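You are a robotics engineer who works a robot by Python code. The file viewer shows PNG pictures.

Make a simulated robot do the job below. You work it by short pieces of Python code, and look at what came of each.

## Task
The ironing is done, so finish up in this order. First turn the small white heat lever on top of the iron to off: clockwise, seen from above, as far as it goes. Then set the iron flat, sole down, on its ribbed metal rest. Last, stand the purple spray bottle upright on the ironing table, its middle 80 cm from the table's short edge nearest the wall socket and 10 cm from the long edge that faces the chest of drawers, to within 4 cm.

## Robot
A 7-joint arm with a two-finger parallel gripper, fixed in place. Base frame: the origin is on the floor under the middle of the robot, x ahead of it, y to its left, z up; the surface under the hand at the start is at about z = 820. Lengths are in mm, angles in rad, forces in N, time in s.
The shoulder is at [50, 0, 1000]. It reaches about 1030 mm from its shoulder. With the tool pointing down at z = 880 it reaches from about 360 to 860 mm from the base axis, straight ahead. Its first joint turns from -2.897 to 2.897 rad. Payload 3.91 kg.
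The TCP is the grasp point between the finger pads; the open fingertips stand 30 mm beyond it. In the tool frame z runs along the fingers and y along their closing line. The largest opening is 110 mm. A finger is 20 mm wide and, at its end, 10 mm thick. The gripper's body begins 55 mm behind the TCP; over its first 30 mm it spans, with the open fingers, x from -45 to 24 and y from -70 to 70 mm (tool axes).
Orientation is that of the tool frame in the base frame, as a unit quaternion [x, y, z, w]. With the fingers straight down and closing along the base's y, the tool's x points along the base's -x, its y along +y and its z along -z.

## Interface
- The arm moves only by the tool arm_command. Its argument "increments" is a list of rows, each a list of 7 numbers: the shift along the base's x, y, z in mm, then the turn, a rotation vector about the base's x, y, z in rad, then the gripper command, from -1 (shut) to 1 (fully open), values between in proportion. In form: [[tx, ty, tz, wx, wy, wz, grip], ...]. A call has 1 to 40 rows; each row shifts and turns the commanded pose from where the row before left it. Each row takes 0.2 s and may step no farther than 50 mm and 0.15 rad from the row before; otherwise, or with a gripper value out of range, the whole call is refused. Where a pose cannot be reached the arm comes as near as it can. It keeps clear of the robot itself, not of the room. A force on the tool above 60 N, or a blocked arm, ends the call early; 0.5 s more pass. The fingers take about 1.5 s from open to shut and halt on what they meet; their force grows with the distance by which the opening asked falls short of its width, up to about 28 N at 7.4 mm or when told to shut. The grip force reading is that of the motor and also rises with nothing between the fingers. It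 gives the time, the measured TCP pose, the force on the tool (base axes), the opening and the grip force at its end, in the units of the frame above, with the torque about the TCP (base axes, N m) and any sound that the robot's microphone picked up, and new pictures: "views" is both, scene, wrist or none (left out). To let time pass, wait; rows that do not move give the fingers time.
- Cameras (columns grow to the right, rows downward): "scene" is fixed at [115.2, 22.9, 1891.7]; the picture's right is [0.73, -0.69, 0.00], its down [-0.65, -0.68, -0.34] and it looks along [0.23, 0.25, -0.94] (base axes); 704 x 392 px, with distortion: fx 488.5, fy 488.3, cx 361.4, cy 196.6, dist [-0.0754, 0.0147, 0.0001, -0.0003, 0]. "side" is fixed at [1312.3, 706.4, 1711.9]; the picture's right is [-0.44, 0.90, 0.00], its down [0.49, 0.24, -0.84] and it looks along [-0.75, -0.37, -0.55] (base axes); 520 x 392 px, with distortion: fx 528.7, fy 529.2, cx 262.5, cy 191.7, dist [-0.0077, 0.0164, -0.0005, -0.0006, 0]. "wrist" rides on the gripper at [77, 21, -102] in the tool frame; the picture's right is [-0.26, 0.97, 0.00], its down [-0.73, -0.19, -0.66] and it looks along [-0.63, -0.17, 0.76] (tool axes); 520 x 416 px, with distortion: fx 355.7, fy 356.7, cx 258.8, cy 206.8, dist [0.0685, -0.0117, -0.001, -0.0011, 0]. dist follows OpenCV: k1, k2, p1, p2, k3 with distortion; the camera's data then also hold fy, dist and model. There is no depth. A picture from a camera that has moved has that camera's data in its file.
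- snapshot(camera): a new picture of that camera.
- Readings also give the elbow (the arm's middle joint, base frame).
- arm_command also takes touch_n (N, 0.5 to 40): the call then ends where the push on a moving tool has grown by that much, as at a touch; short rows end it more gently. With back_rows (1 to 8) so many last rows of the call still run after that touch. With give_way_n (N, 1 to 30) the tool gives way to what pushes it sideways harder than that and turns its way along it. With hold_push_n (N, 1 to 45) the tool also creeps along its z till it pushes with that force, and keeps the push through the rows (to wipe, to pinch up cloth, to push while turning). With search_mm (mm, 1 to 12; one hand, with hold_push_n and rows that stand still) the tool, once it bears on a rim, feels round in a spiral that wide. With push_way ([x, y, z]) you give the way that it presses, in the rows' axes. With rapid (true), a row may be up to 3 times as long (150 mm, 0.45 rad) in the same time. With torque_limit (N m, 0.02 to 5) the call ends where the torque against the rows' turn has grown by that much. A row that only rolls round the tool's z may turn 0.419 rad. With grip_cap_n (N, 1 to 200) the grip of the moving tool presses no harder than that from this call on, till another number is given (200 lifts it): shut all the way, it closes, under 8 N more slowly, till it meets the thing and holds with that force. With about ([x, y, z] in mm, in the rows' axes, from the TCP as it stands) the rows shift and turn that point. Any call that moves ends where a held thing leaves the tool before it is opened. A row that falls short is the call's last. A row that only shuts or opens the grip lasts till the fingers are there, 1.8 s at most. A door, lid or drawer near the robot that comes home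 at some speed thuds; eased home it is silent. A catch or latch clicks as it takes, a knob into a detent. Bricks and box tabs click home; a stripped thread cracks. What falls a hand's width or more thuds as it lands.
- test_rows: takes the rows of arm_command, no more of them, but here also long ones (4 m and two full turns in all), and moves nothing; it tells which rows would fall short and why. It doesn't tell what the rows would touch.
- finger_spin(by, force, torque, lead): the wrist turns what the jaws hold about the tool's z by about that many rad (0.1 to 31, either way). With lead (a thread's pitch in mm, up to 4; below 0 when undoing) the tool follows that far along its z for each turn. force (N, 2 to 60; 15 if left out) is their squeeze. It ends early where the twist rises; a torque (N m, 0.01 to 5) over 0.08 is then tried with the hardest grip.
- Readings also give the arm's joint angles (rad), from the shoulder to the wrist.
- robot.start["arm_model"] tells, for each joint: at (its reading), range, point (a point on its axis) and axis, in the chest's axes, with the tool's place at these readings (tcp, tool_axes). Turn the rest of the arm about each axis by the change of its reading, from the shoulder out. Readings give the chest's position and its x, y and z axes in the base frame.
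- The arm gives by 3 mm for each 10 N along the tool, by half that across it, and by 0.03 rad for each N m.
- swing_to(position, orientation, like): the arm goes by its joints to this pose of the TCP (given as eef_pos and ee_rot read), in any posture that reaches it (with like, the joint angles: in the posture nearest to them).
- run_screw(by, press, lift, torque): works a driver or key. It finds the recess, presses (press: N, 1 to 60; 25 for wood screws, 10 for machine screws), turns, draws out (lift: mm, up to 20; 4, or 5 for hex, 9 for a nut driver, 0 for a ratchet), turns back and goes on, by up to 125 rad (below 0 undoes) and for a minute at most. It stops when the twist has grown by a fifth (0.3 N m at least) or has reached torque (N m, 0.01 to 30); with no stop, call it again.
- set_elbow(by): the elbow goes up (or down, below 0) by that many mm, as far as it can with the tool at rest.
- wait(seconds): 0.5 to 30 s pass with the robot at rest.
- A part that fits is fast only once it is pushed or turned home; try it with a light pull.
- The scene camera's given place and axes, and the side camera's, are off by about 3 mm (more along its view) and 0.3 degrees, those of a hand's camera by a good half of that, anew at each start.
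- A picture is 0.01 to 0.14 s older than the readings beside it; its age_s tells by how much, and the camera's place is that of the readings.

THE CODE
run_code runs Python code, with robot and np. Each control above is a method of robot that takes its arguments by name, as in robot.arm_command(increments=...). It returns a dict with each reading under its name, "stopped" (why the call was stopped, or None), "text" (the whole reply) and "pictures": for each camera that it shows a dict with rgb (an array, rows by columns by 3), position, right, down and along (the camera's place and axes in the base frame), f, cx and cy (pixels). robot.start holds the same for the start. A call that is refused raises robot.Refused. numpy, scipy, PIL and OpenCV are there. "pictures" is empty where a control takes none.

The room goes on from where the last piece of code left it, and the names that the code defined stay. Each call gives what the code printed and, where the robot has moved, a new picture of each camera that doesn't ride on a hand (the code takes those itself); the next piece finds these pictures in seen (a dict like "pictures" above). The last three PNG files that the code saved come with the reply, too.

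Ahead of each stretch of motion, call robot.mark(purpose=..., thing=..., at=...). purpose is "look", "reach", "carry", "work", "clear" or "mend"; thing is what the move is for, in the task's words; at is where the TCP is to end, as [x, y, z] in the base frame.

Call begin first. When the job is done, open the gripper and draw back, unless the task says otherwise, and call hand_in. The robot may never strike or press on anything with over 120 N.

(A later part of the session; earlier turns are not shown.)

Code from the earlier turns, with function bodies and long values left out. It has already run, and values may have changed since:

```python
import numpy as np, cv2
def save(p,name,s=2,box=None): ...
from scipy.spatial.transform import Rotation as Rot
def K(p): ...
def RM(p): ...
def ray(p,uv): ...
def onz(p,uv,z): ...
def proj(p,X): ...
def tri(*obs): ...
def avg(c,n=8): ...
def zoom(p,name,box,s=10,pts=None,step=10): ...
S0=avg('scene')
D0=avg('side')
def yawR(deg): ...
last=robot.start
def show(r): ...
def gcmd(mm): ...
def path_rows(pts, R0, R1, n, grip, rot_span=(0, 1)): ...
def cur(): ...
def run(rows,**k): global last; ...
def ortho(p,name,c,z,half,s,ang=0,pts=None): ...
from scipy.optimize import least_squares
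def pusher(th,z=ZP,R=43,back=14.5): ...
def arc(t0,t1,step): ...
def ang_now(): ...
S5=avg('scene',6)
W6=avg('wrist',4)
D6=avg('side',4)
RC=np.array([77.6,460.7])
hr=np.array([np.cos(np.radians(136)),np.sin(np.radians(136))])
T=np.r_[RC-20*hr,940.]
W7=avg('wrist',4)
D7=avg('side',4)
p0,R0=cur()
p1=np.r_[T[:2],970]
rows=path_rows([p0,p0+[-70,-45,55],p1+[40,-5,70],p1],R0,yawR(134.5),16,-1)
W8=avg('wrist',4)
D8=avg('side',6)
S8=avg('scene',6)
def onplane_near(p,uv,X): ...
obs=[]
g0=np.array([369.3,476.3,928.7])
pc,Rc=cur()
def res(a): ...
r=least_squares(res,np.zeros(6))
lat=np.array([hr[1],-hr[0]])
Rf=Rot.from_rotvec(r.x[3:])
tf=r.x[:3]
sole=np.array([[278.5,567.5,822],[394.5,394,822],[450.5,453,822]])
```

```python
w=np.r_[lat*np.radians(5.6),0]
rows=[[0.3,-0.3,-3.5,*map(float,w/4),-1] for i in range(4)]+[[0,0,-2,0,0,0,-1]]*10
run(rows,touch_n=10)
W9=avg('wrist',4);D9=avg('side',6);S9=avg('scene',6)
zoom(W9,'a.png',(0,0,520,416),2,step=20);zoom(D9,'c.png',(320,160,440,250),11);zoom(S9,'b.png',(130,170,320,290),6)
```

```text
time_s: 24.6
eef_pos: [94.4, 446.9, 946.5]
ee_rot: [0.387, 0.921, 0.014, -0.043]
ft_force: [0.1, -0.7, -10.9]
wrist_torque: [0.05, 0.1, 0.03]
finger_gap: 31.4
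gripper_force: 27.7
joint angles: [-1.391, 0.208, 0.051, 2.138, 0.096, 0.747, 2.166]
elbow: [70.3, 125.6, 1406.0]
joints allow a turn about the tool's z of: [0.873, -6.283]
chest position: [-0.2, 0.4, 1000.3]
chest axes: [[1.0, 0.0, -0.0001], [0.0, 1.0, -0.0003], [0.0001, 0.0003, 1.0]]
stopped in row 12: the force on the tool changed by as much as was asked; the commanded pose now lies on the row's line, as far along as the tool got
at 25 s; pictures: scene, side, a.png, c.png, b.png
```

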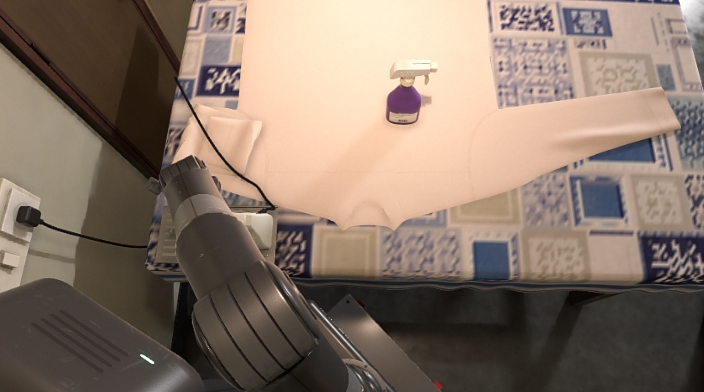

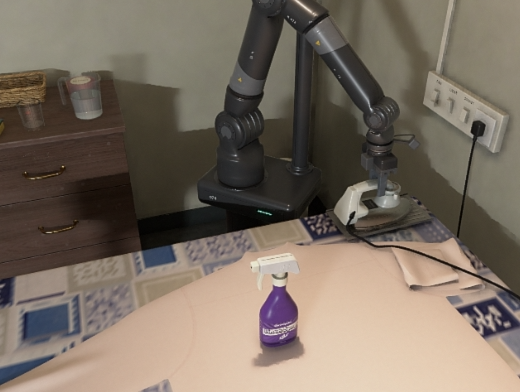

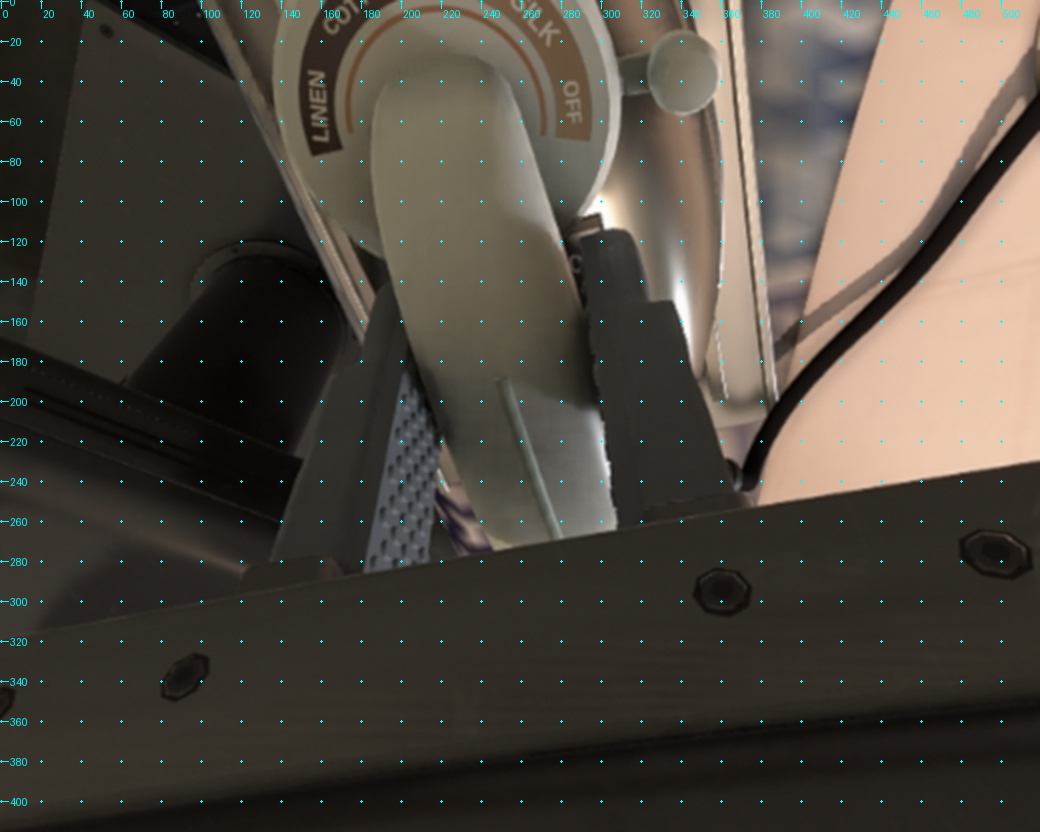

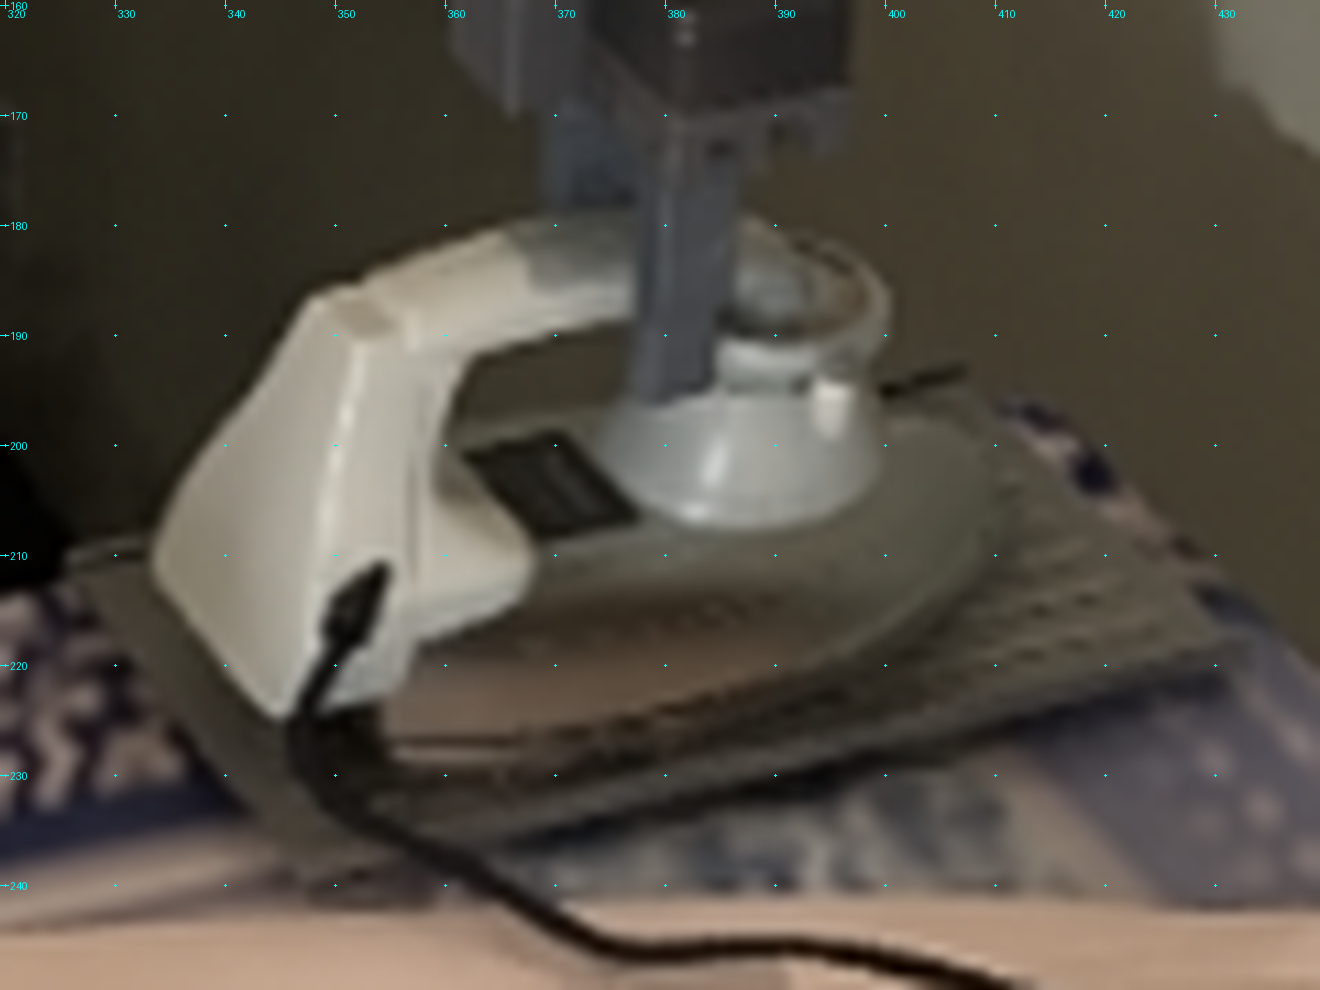

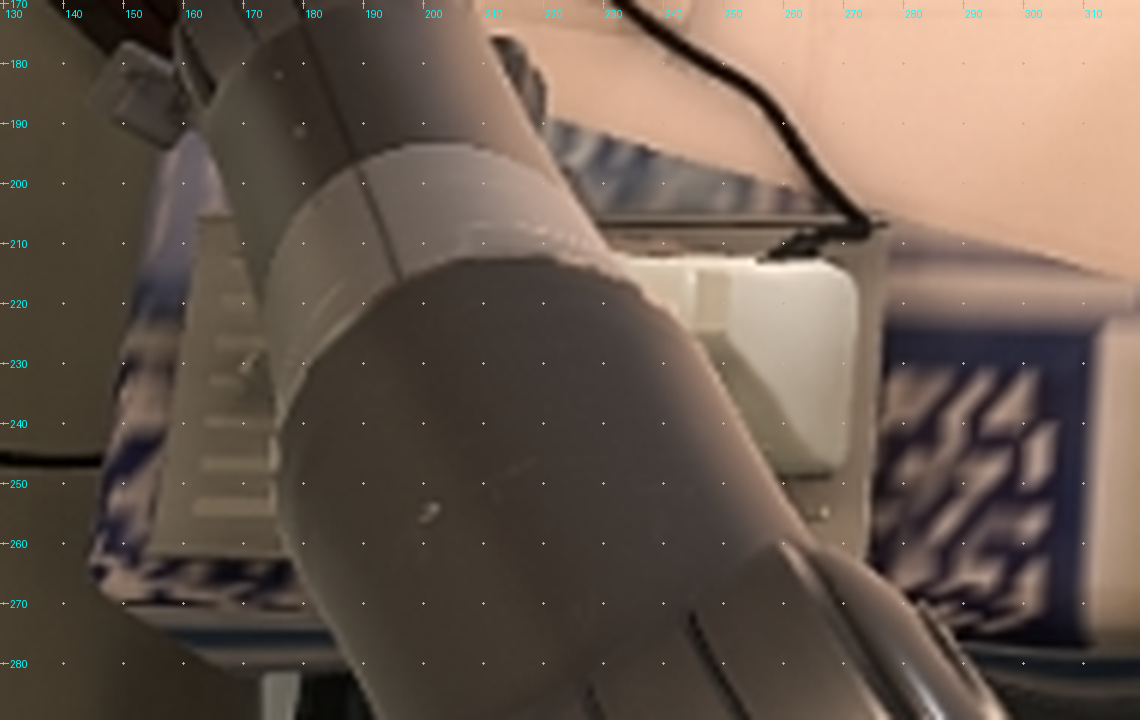

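```python
run([[0,0,-1,0,0,0,-1],[0,0,-0.8,0,0,0,-1]])
if last['ft_force'][2]>-7:
    p0,R0=cur()
    robot.mark(purpose='clear',thing='iron',at=[float(v) for v in p0+[5,-5,60]])
    run([[0,0,0,0,0,0,gcmd(60)]])
    p0,R0=cur()
    B=np.array([596.,388.5,1028.]);p1=B+[0,0,80]
    rows=path_rows([p0,p0+[4,-4,130],p0+[20,-15,215],p1+[-110,10,50],p1],R0,yawR(135),20,gcmd(60),rot_span=(0.15,0.7))
    print(np.round(p0+np.cumsum(np.array(rows)[:,:3],0)))
    robot.mark(purpose='reach',thing='purple spray bottle',at=[float(v) for v in B])
    run(rows)
W10=avg('wrist',6);D10=avg('side',6);S10=avg('scene',6)
zoom(W10,'a.png',(0,0,520,416),3,step=20,pts=[[596,388.5,1048],[625.4,357.8,1048],[596,388.5,822]]);zoom(D10,'c.png',(320,160,440,250),9);zoom(S10,'b.png',(130,170,320,290),7)
```

```text
time_s: 25.0
eef_pos: [94.8, 446.7, 946.5]
ee_rot: [0.387, 0.921, 0.014, -0.043]
ft_force: [-0.1, 0.4, -8.5]
wrist_torque: [0.02, 0.09, -0.02]
finger_gap: 31.4
gripper_force: 28.2
joint angles: [-1.389, 0.208, 0.051, 2.14, 0.096, 0.747, 2.164]
elbow: [70.3, 125.6, 1406.0]
joints allow a turn about the tool's z of: [0.873, -6.283]
chest position: [-0.2, 0.4, 1000.3]
chest axes: [[1.0, 0.0, -0.0001], [0.0, 1.0, -0.0002], [0.0001, 0.0002, 1.0]]
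at 25 s; pictures: scene, side, a.png, c.png, b.png
```

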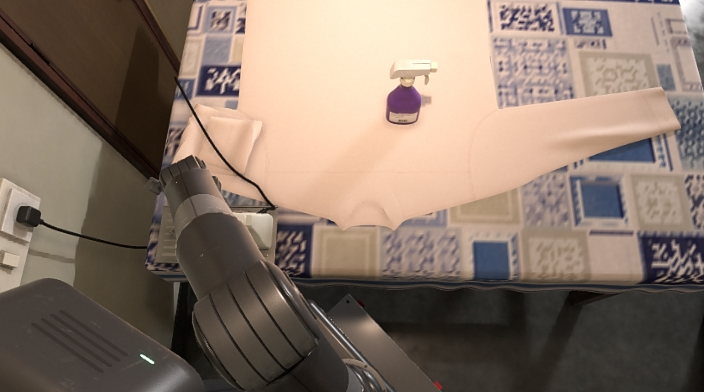

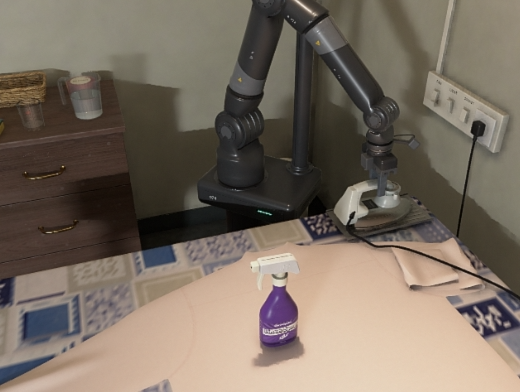

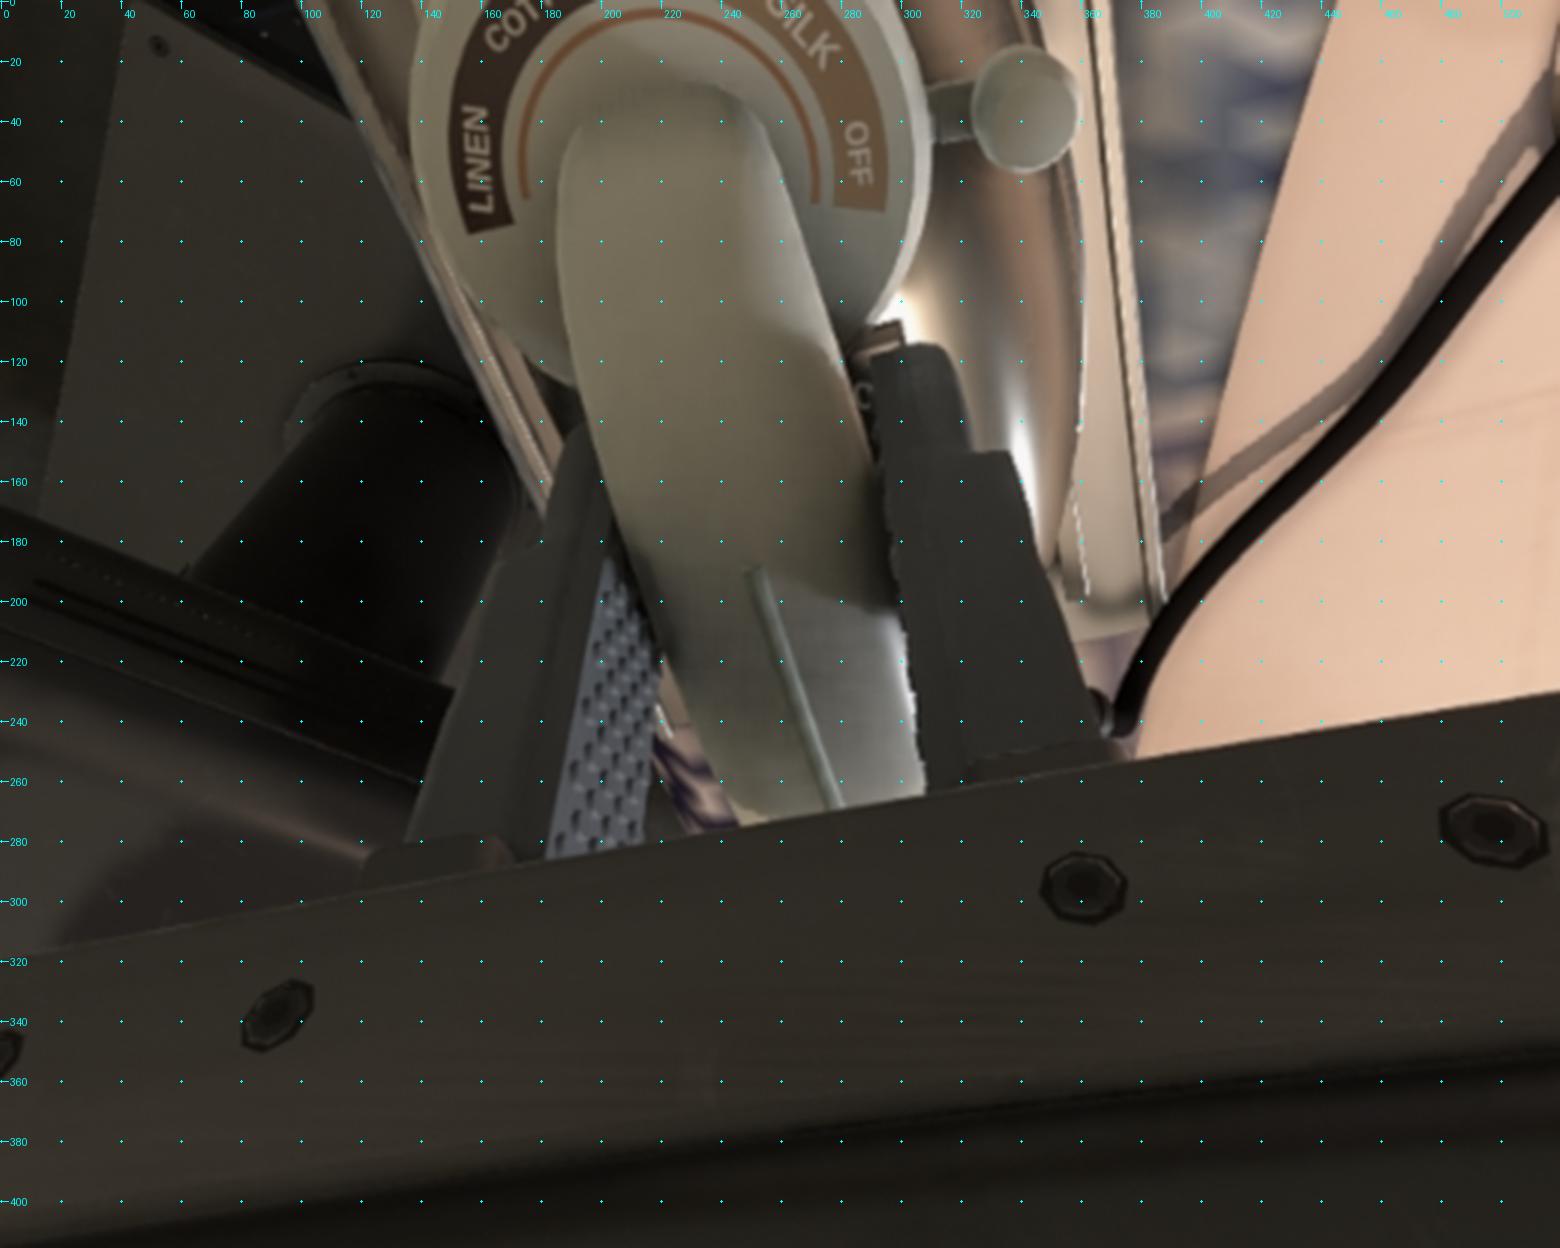

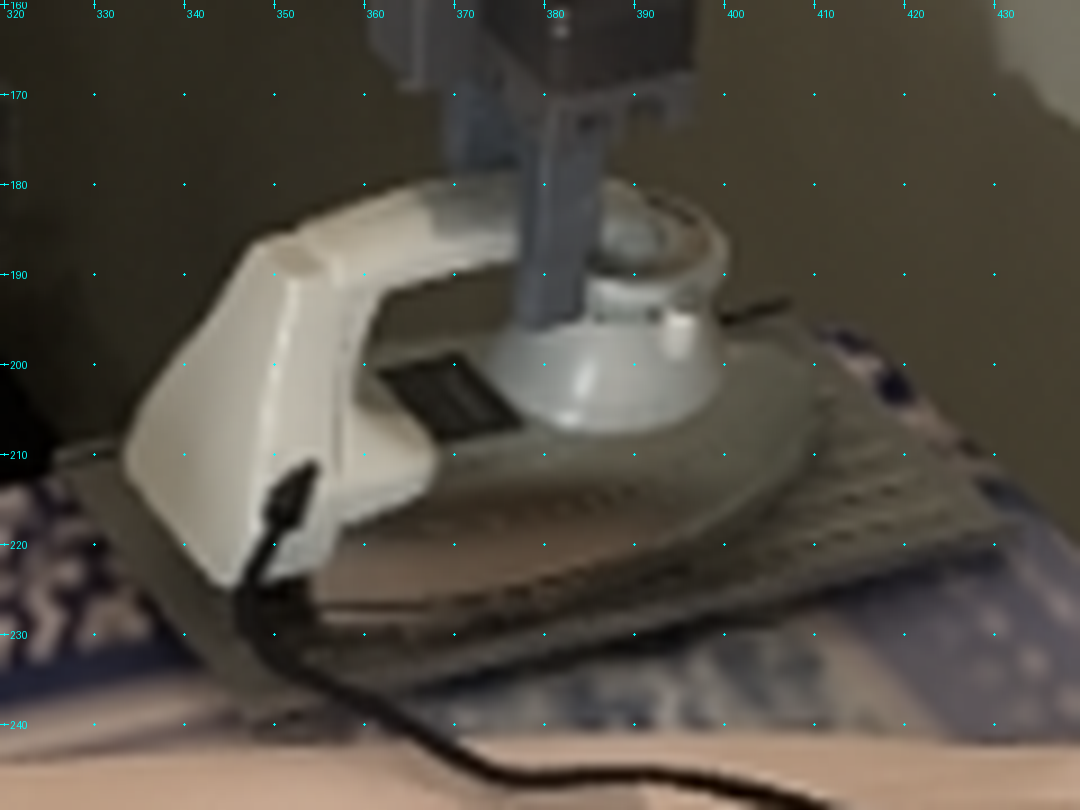

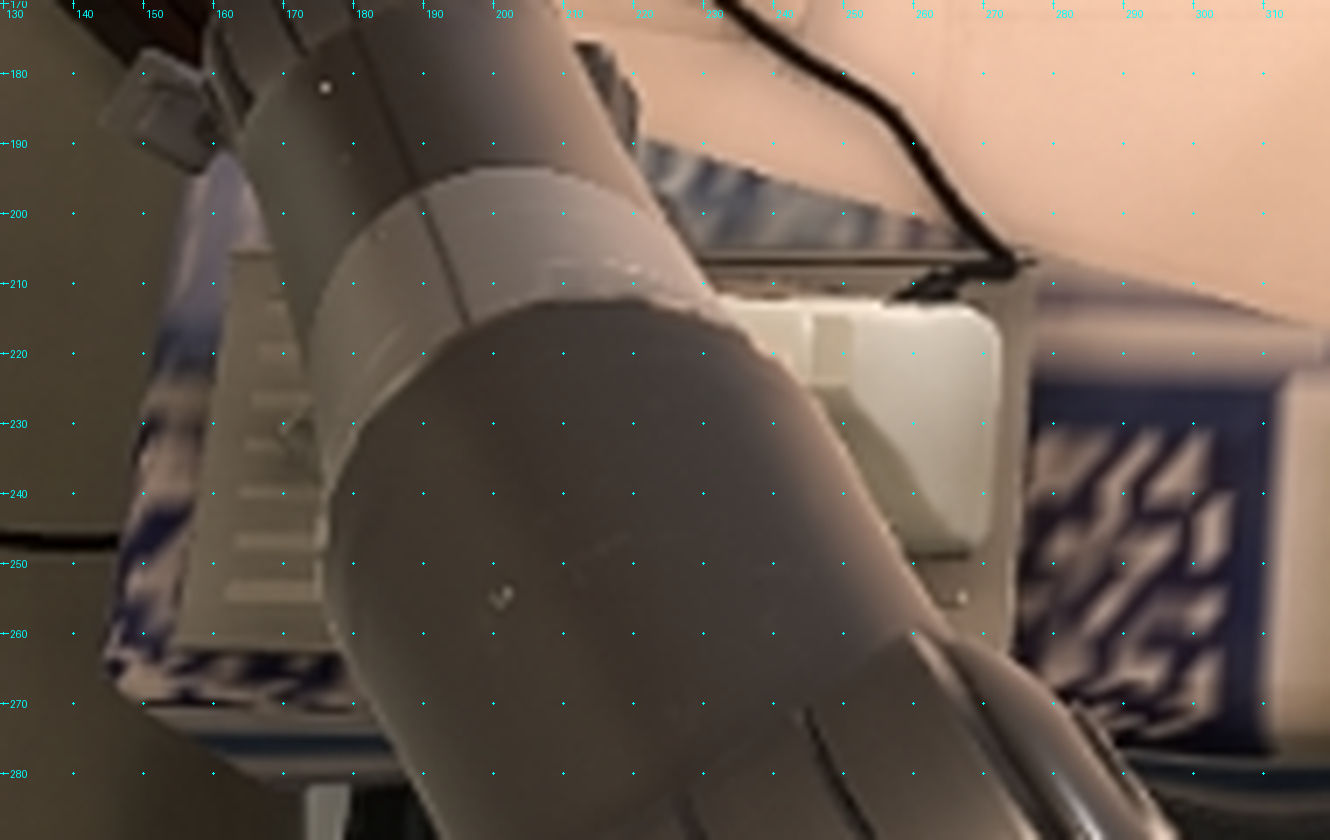

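```python
p0,R0=cur()
robot.mark(purpose='clear',thing='iron',at=[float(v) for v in p0+[5,-5,60]])
run([[0,0,-2,0,0,0,-1],[0,0,0,0,0,0,gcmd(60)]])
assert last['finger_gap']>52
p0,R0=cur()
B=np.array([596.,388.5,1028.]);p1=B+[0,0,80]
rows=path_rows([p0,p0+[4,-4,130],p0+[20,-15,215],p1+[-110,10,50],p1],R0,yawR(135),20,gcmd(60),rot_span=(0.15,0.7))
print(np.round(p0+np.cumsum(np.array(rows)[:,:3],0)))
robot.mark(purpose='reach',thing='purple spray bottle',at=[float(v) for v in B])
run(rows)
W10=avg('wrist',6);D10=avg('side',6);S10=avg('scene',6)
zoom(W10,'a.png',(0,0,520,416),3,step=20,pts=[[596,388.5,1048],[625.4,357.8,1048],[596,388.5,822]]);zoom(D10,'c.png',(320,160,440,250),9);zoom(S10,'b.png',(130,170,320,290),7)
```

```text
time_s: 25.9
eef_pos: [94.2, 446.4, 943.9]
ee_rot: [0.387, 0.921, 0.014, -0.043]
ft_force: [-0.6, -0.5, 0.0]
wrist_torque: [0.0, 0.0, -0.02]
finger_gap: 59.2
gripper_force: 0.1
joint angles: [-1.389, 0.213, 0.052, 2.143, 0.096, 0.738, 2.164]
elbow: [69.8, 125.7, 1399.2]
joints allow a turn about the tool's z of: [0.873, -6.283]
chest position: [-0.2, 0.3, 1000.3]
chest axes: [[1.0, 0.0, 0.0], [0.0, 1.0, -0.0001], [0.0, 0.0001, 1.0]]
[[  94.  446.  948.]
 [  95.  446.  961.]
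 [  96.  445.  981.]
 [ 101.  443. 1008.]
 [ 111.  441. 1038.]
 [ 132.  437. 1069.]
 [ 163.  433. 1094.]
 [ 203.  428. 1112.]
 [ 246.  423. 1124.]
 [ 291.  418. 1132.]
 [ 337.  413. 1137.]
 [ 382.  408. 1138.]
 [ 426.  404. 1137.]
 [ 466.  400. 1135.]
 [ 503.  397. 1131.]
 [ 534.  394. 1126.]
 [ 561.  392. 1120.]
 [ 580.  390. 1114.]
 [ 592.  389. 1110.]
 [ 596.  388. 1108.]]
time_s: 30.4
eef_pos: [595.5, 388.8, 1107.0]
ee_rot: [0.383, 0.924, 0.001, 0.001]
ft_force: [0.6, -0.8, 0.4]
wrist_torque: [0.0, -0.02, -0.01]
finger_gap: 59.2
gripper_force: 0.0
joint angles: [-0.757, 0.604, -0.248, 1.11, 0.143, 1.442, 1.318]
elbow: [253.1, 178.8, 1323.7]
joints allow a turn about the tool's z of: [1.92, -4.712]
chest position: [-0.1, 0.3, 1000.3]
chest axes: [[1.0, 0.0, -0.0001], [0.0, 1.0, -0.0001], [0.0001, 0.0001, 1.0]]
at 30 s; pictures: scene, side, a.png, c.png, b.png
```

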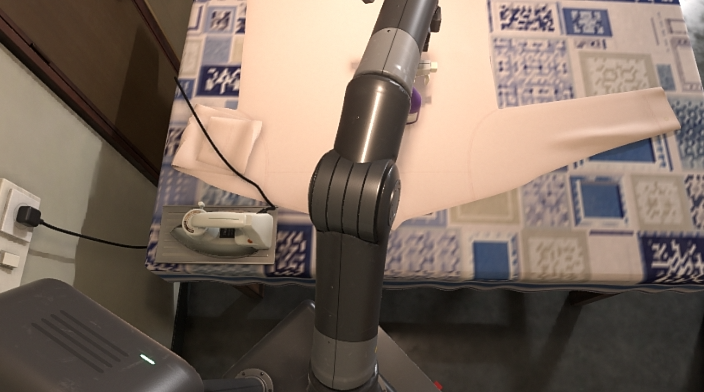

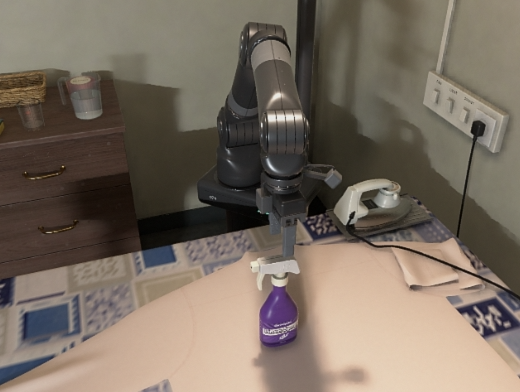

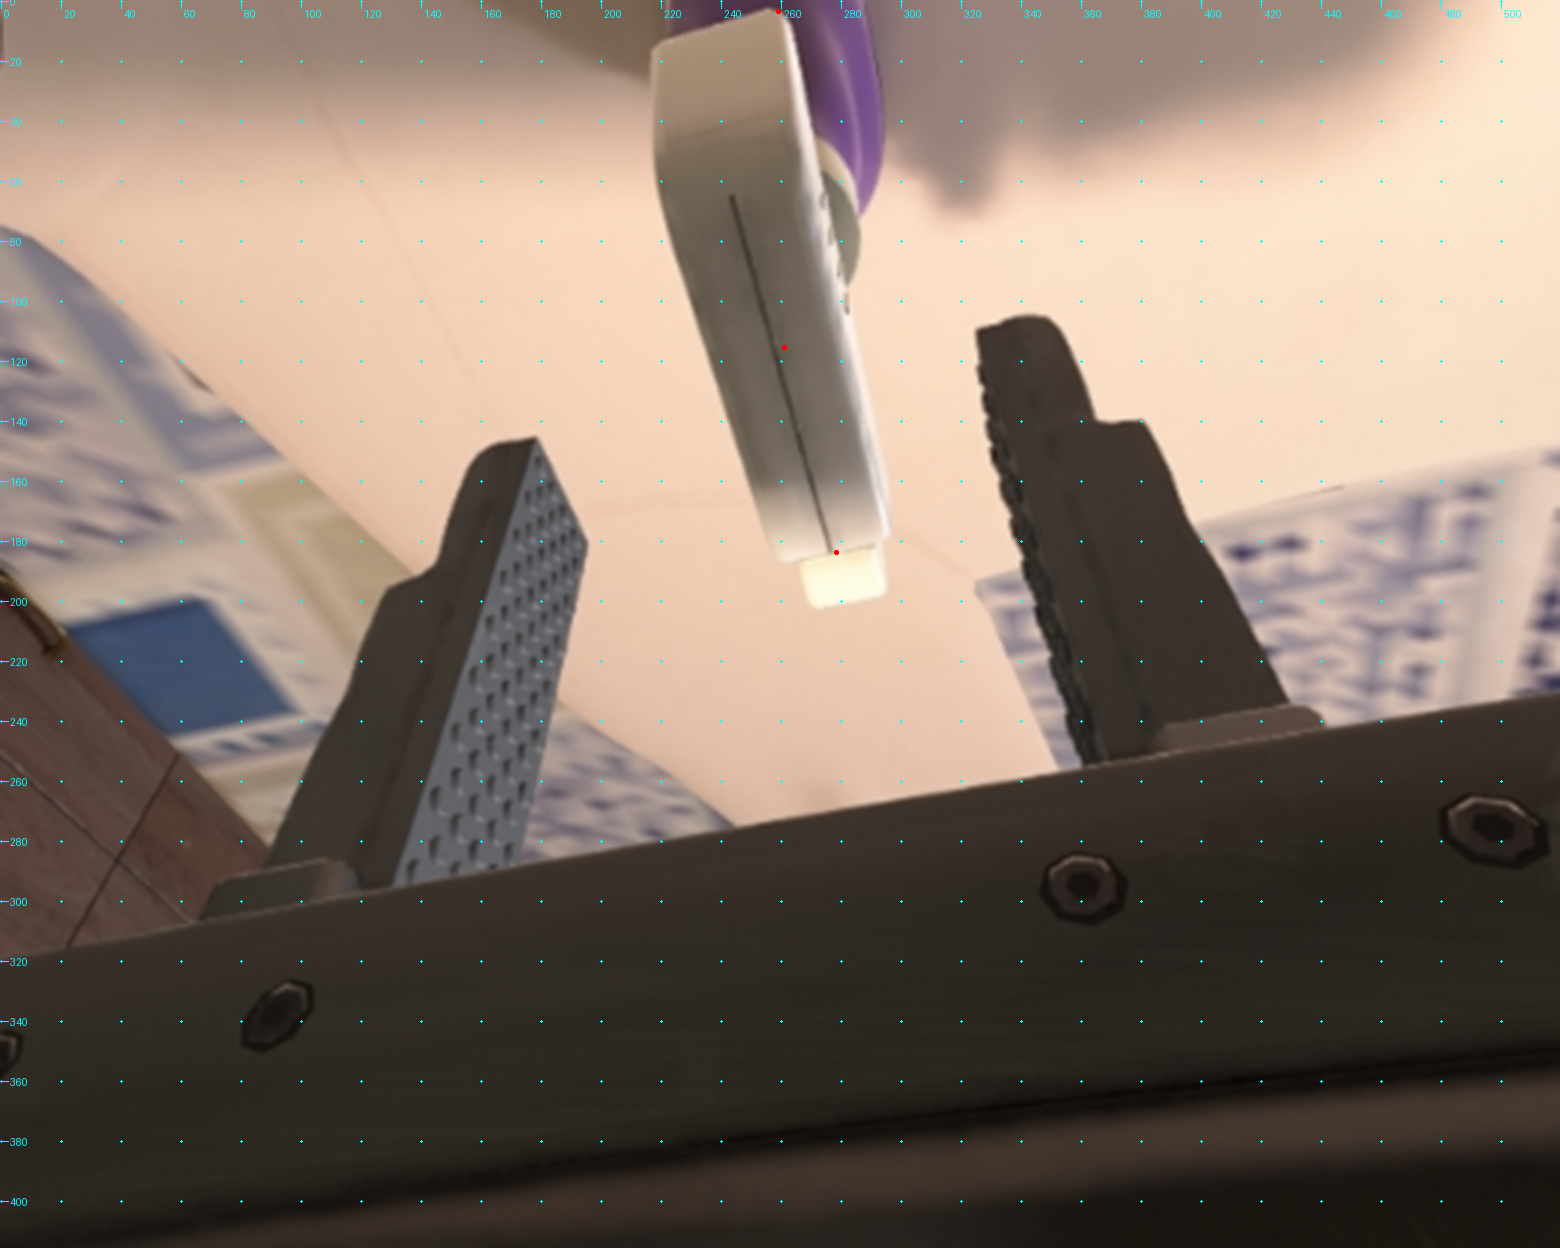

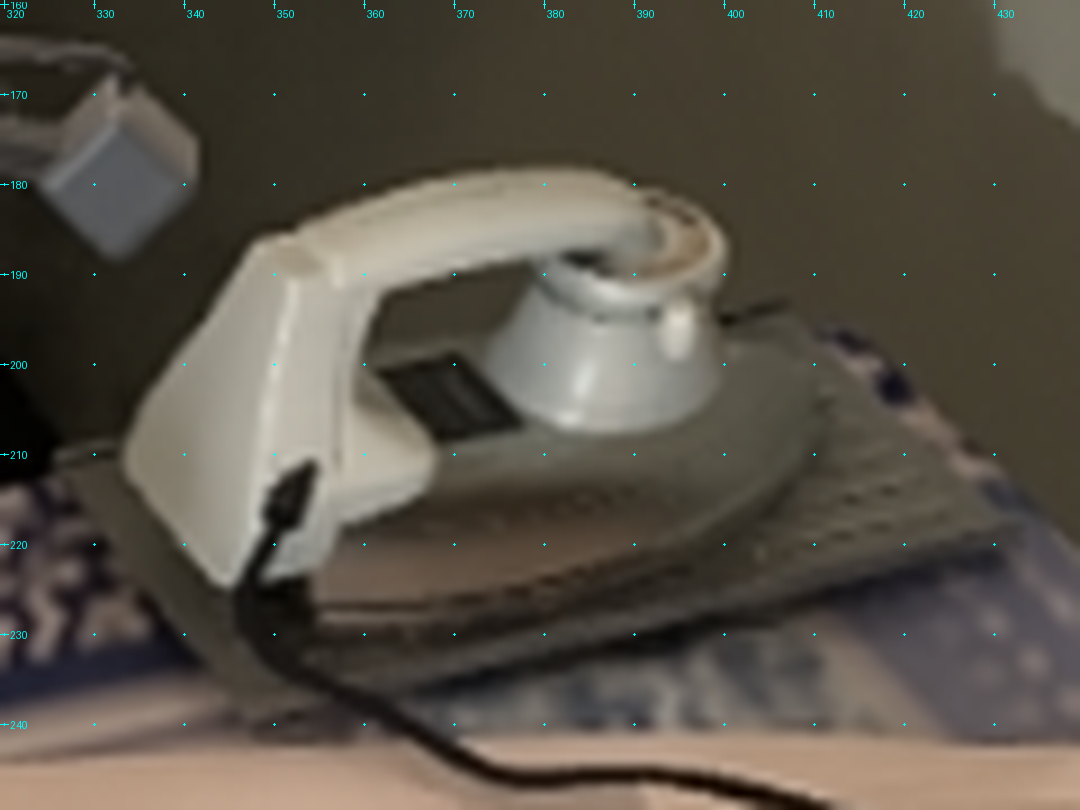

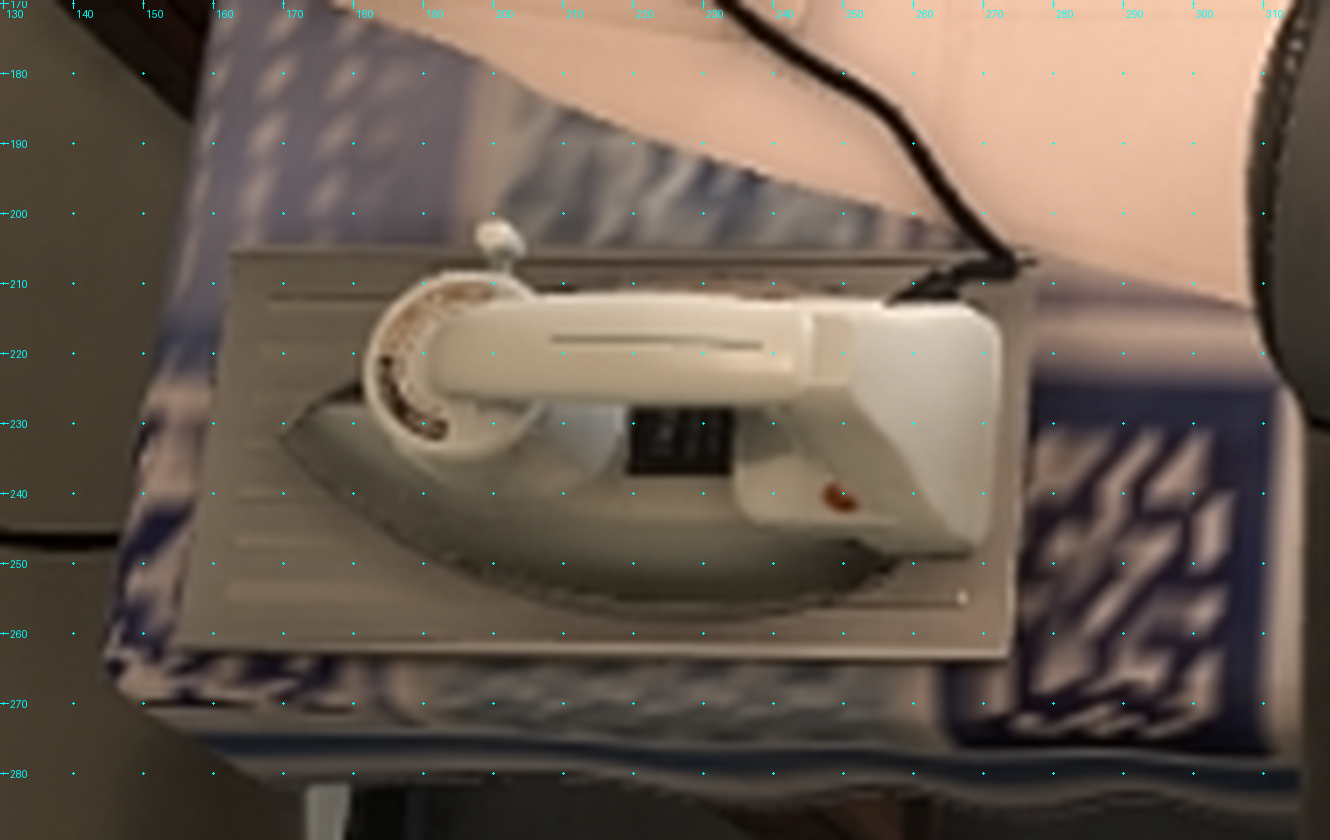

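```python
a=onz(W10,(243.5,65),1049);b=onz(W10,(276.7,183.5),1049);hb=(a-b)[:2];hb/=np.linalg.norm(hb);yb=np.degrees(np.arctan2(hb[1],hb[0]));print(a,b,yb)
print(tri((W10,(276.7,183.5)),(S0,(429,63)),(D0,(259,260.3))))
for z in (990,1000,1010,1020,1030): print(z,proj(D0,[596,388.5,z]))
bxy=b[:2]+hb*((np.array([596,388.5])-b[:2])@hb);print(bxy)
# table edges
ZT=822
Lp=np.array([onz(D0,uv,ZT-2) for uv in [(0,279),(66,266),(140,249.8),(200,238),(248,228.5),(298,218),(412,196)]]+[onz(S0,uv,ZT) for uv in [(465,270.5),(520,271.5),(600,273),(630,273.5),(146,265)]])[:,:2]
Sp=np.array([onz(S0,uv,ZT-2) for uv in [(144.5,263),(147.7,241),(150.5,225),(157,187),(171,115),(193,2)]]+[onz(D0,uv,ZT-2) for uv in [(416,196.5),(430,210.5),(457,237)]])[:,:2]
def fit(Q):
    m=Q.mean(0);d=np.linalg.svd(Q-m)[2][0];return m,d
mL,dL=fit(Lp);mS,dS=fit(Sp);dL*=np.sign(dL[0]);dS*=np.sign(dS[0])
t=np.linalg.solve(np.c_[dL,-dS],mS-mL);corner=mL+t[0]*dL;nL=np.array([-dL[1],dL[0]])
goal=corner+800*dL+100*nL;print(corner,dL,dS,goal)
assert np.linalg.norm(bxy-[596,388.5])<5 and abs(yb-135)<4
p0,R0=cur();B=np.r_[bxy,1035.5]
robot.mark(purpose='reach',thing='purple spray bottle',at=[float(v) for v in B])
run(path_rows([p0,B],R0,yawR(yb),6,[gcmd(60)]*2+[gcmd(42)]*4)+[[0,0,0,0,0,0,-1]])
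W11=avg('wrist',4);D11=avg('side',4)
zoom(W11,'a.png',(0,0,520,416),2,step=20);zoom(D11,'c.png',(230,220,330,360),7);zoom(S10,'b.png',(100,100,704,330),3,step=50,pts=[np.r_[corner+s*dL,ZT] for s in range(0,1200,100)]+[np.r_[corner+s*nL,ZT] for s in range(0,500,100)]+[np.r_[goal,ZT]])
```

```text
[ 577.36777443  405.32087415 1049.        ] [ 624.14466513  357.93736986 1049.        ] 134.63088602466408
(array([ 624.7,  358.7, 1048.7]), [1.0, 0.8, 0.8])
990 [[279.09675289 278.32456364]]
1000 [[279.18521971 274.55756269]]
1010 [[279.2745845  270.75046925]]
1020 [[279.36486046 266.90264451]]
1030 [[279.45606102 263.01343654]]
[594.97359598 387.48673622]
[-88.81681203 523.80848593] [ 0.7094421  -0.70476373] [0.71009362 0.70410728] [549.21323789  30.94171347]
time_s: 32.9
eef_pos: [595.9, 388.0, 1035.2]
ee_rot: [0.387, 0.922, 0.003, 0.001]
ft_force: [0.7, -0.1, 0.4]
wrist_torque: [0.06, -0.09, 0.03]
finger_gap: 23.8
gripper_force: 27.6
joint angles: [-0.763, 0.625, -0.241, 1.257, 0.148, 1.272, 1.316]
elbow: [257.0, 184.8, 1315.6]
joints allow a turn about the tool's z of: [1.92, -4.712]
chest position: [-0.1, 0.3, 1000.3]
chest axes: [[1.0, 0.0, -0.0001], [0.0, 1.0, -0.0001], [0.0001, 0.0001, 1.0]]
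at 33 s; pictures: scene, side, a.png, c.png, b.png
```

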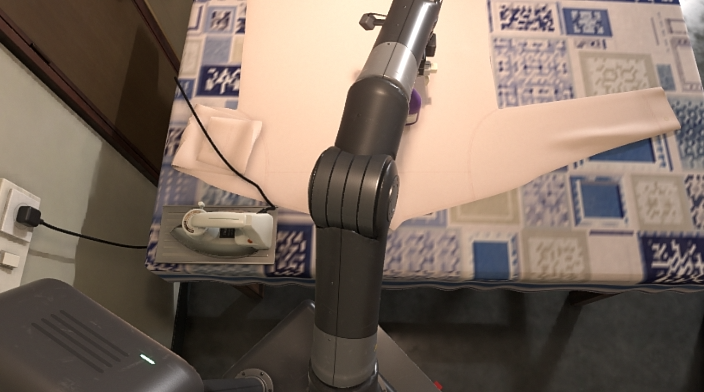

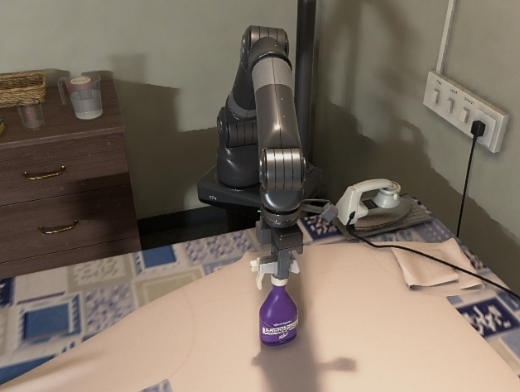

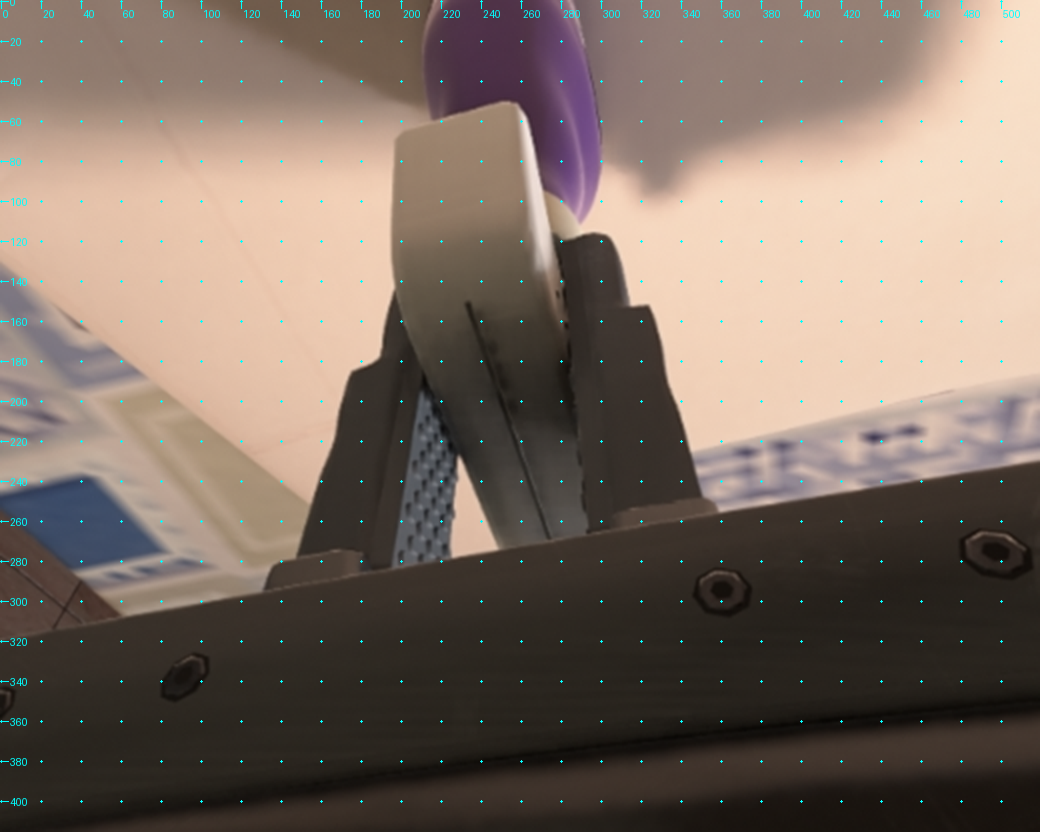

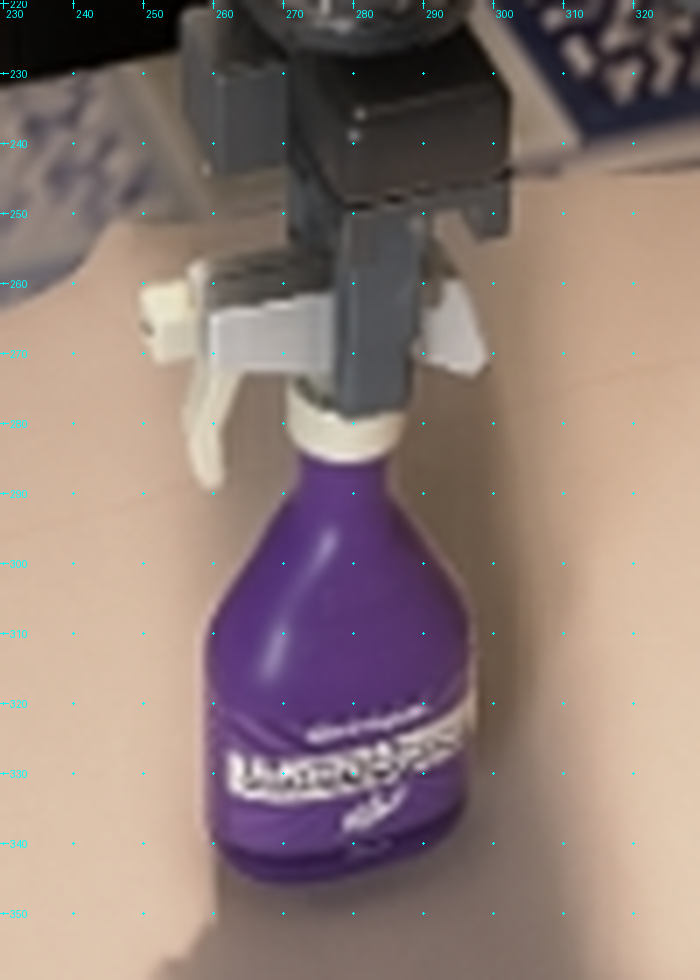

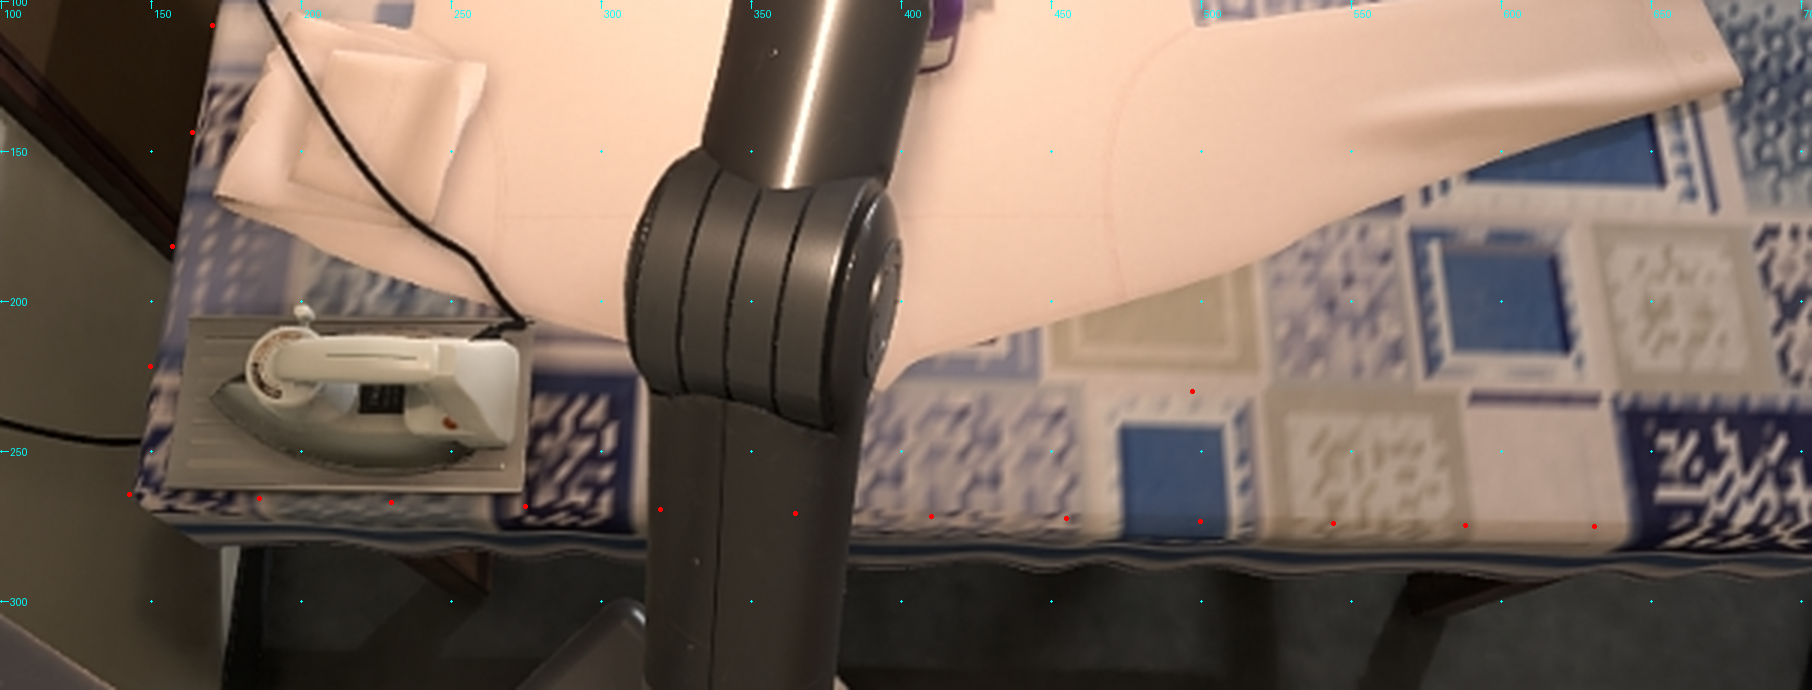

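```python
p0,R0=cur();p1=np.r_[goal,1047]
robot.mark(purpose='carry',thing='purple spray bottle',at=[float(goal[0]),float(goal[1]),1033.])
rows=path_rows([p0,p0+[0,0,75],p0+[0,-20,65],p1+[0,20,55],p1+[0,0,55],p1],R0,R0,20,-1)
print(robot.test_rows(increments=rows)['text'])
run(rows)
W12=avg('wrist',4);D12=avg('side',4)
pc,Rc=cur()
zoom(W12,'a.png',(0,0,520,416),2,step=20);zoom(D12,'c.png',(90,140,210,300),6,pts=[pc+[0,0,-s] for s in (45,100,150,213)]+[np.r_[goal,822]])
```

```text
every row is in reach
time_s: 37.4
eef_pos: [549.8, 30.1, 1049.5]
ee_rot: [0.387, 0.922, 0.001, 0.0]
ft_force: [-0.4, 0.6, -5.0]
wrist_torque: [-0.01, 0.04, -0.03]
finger_gap: 23.8
gripper_force: 28.3
joint angles: [-0.386, 0.225, -0.38, 1.838, 0.096, 1.096, 0.764]
elbow: [175.1, 35.7, 1405.0]
joints allow a turn about the tool's z of: [3.142, -3.84]
chest position: [-0.1, 0.2, 1000.3]
chest axes: [[1.0, 0.0, -0.0002], [0.0, 1.0, 0.0], [0.0002, 0.0, 1.0]]
at 37 s; pictures: scene, side, a.png, c.png
```

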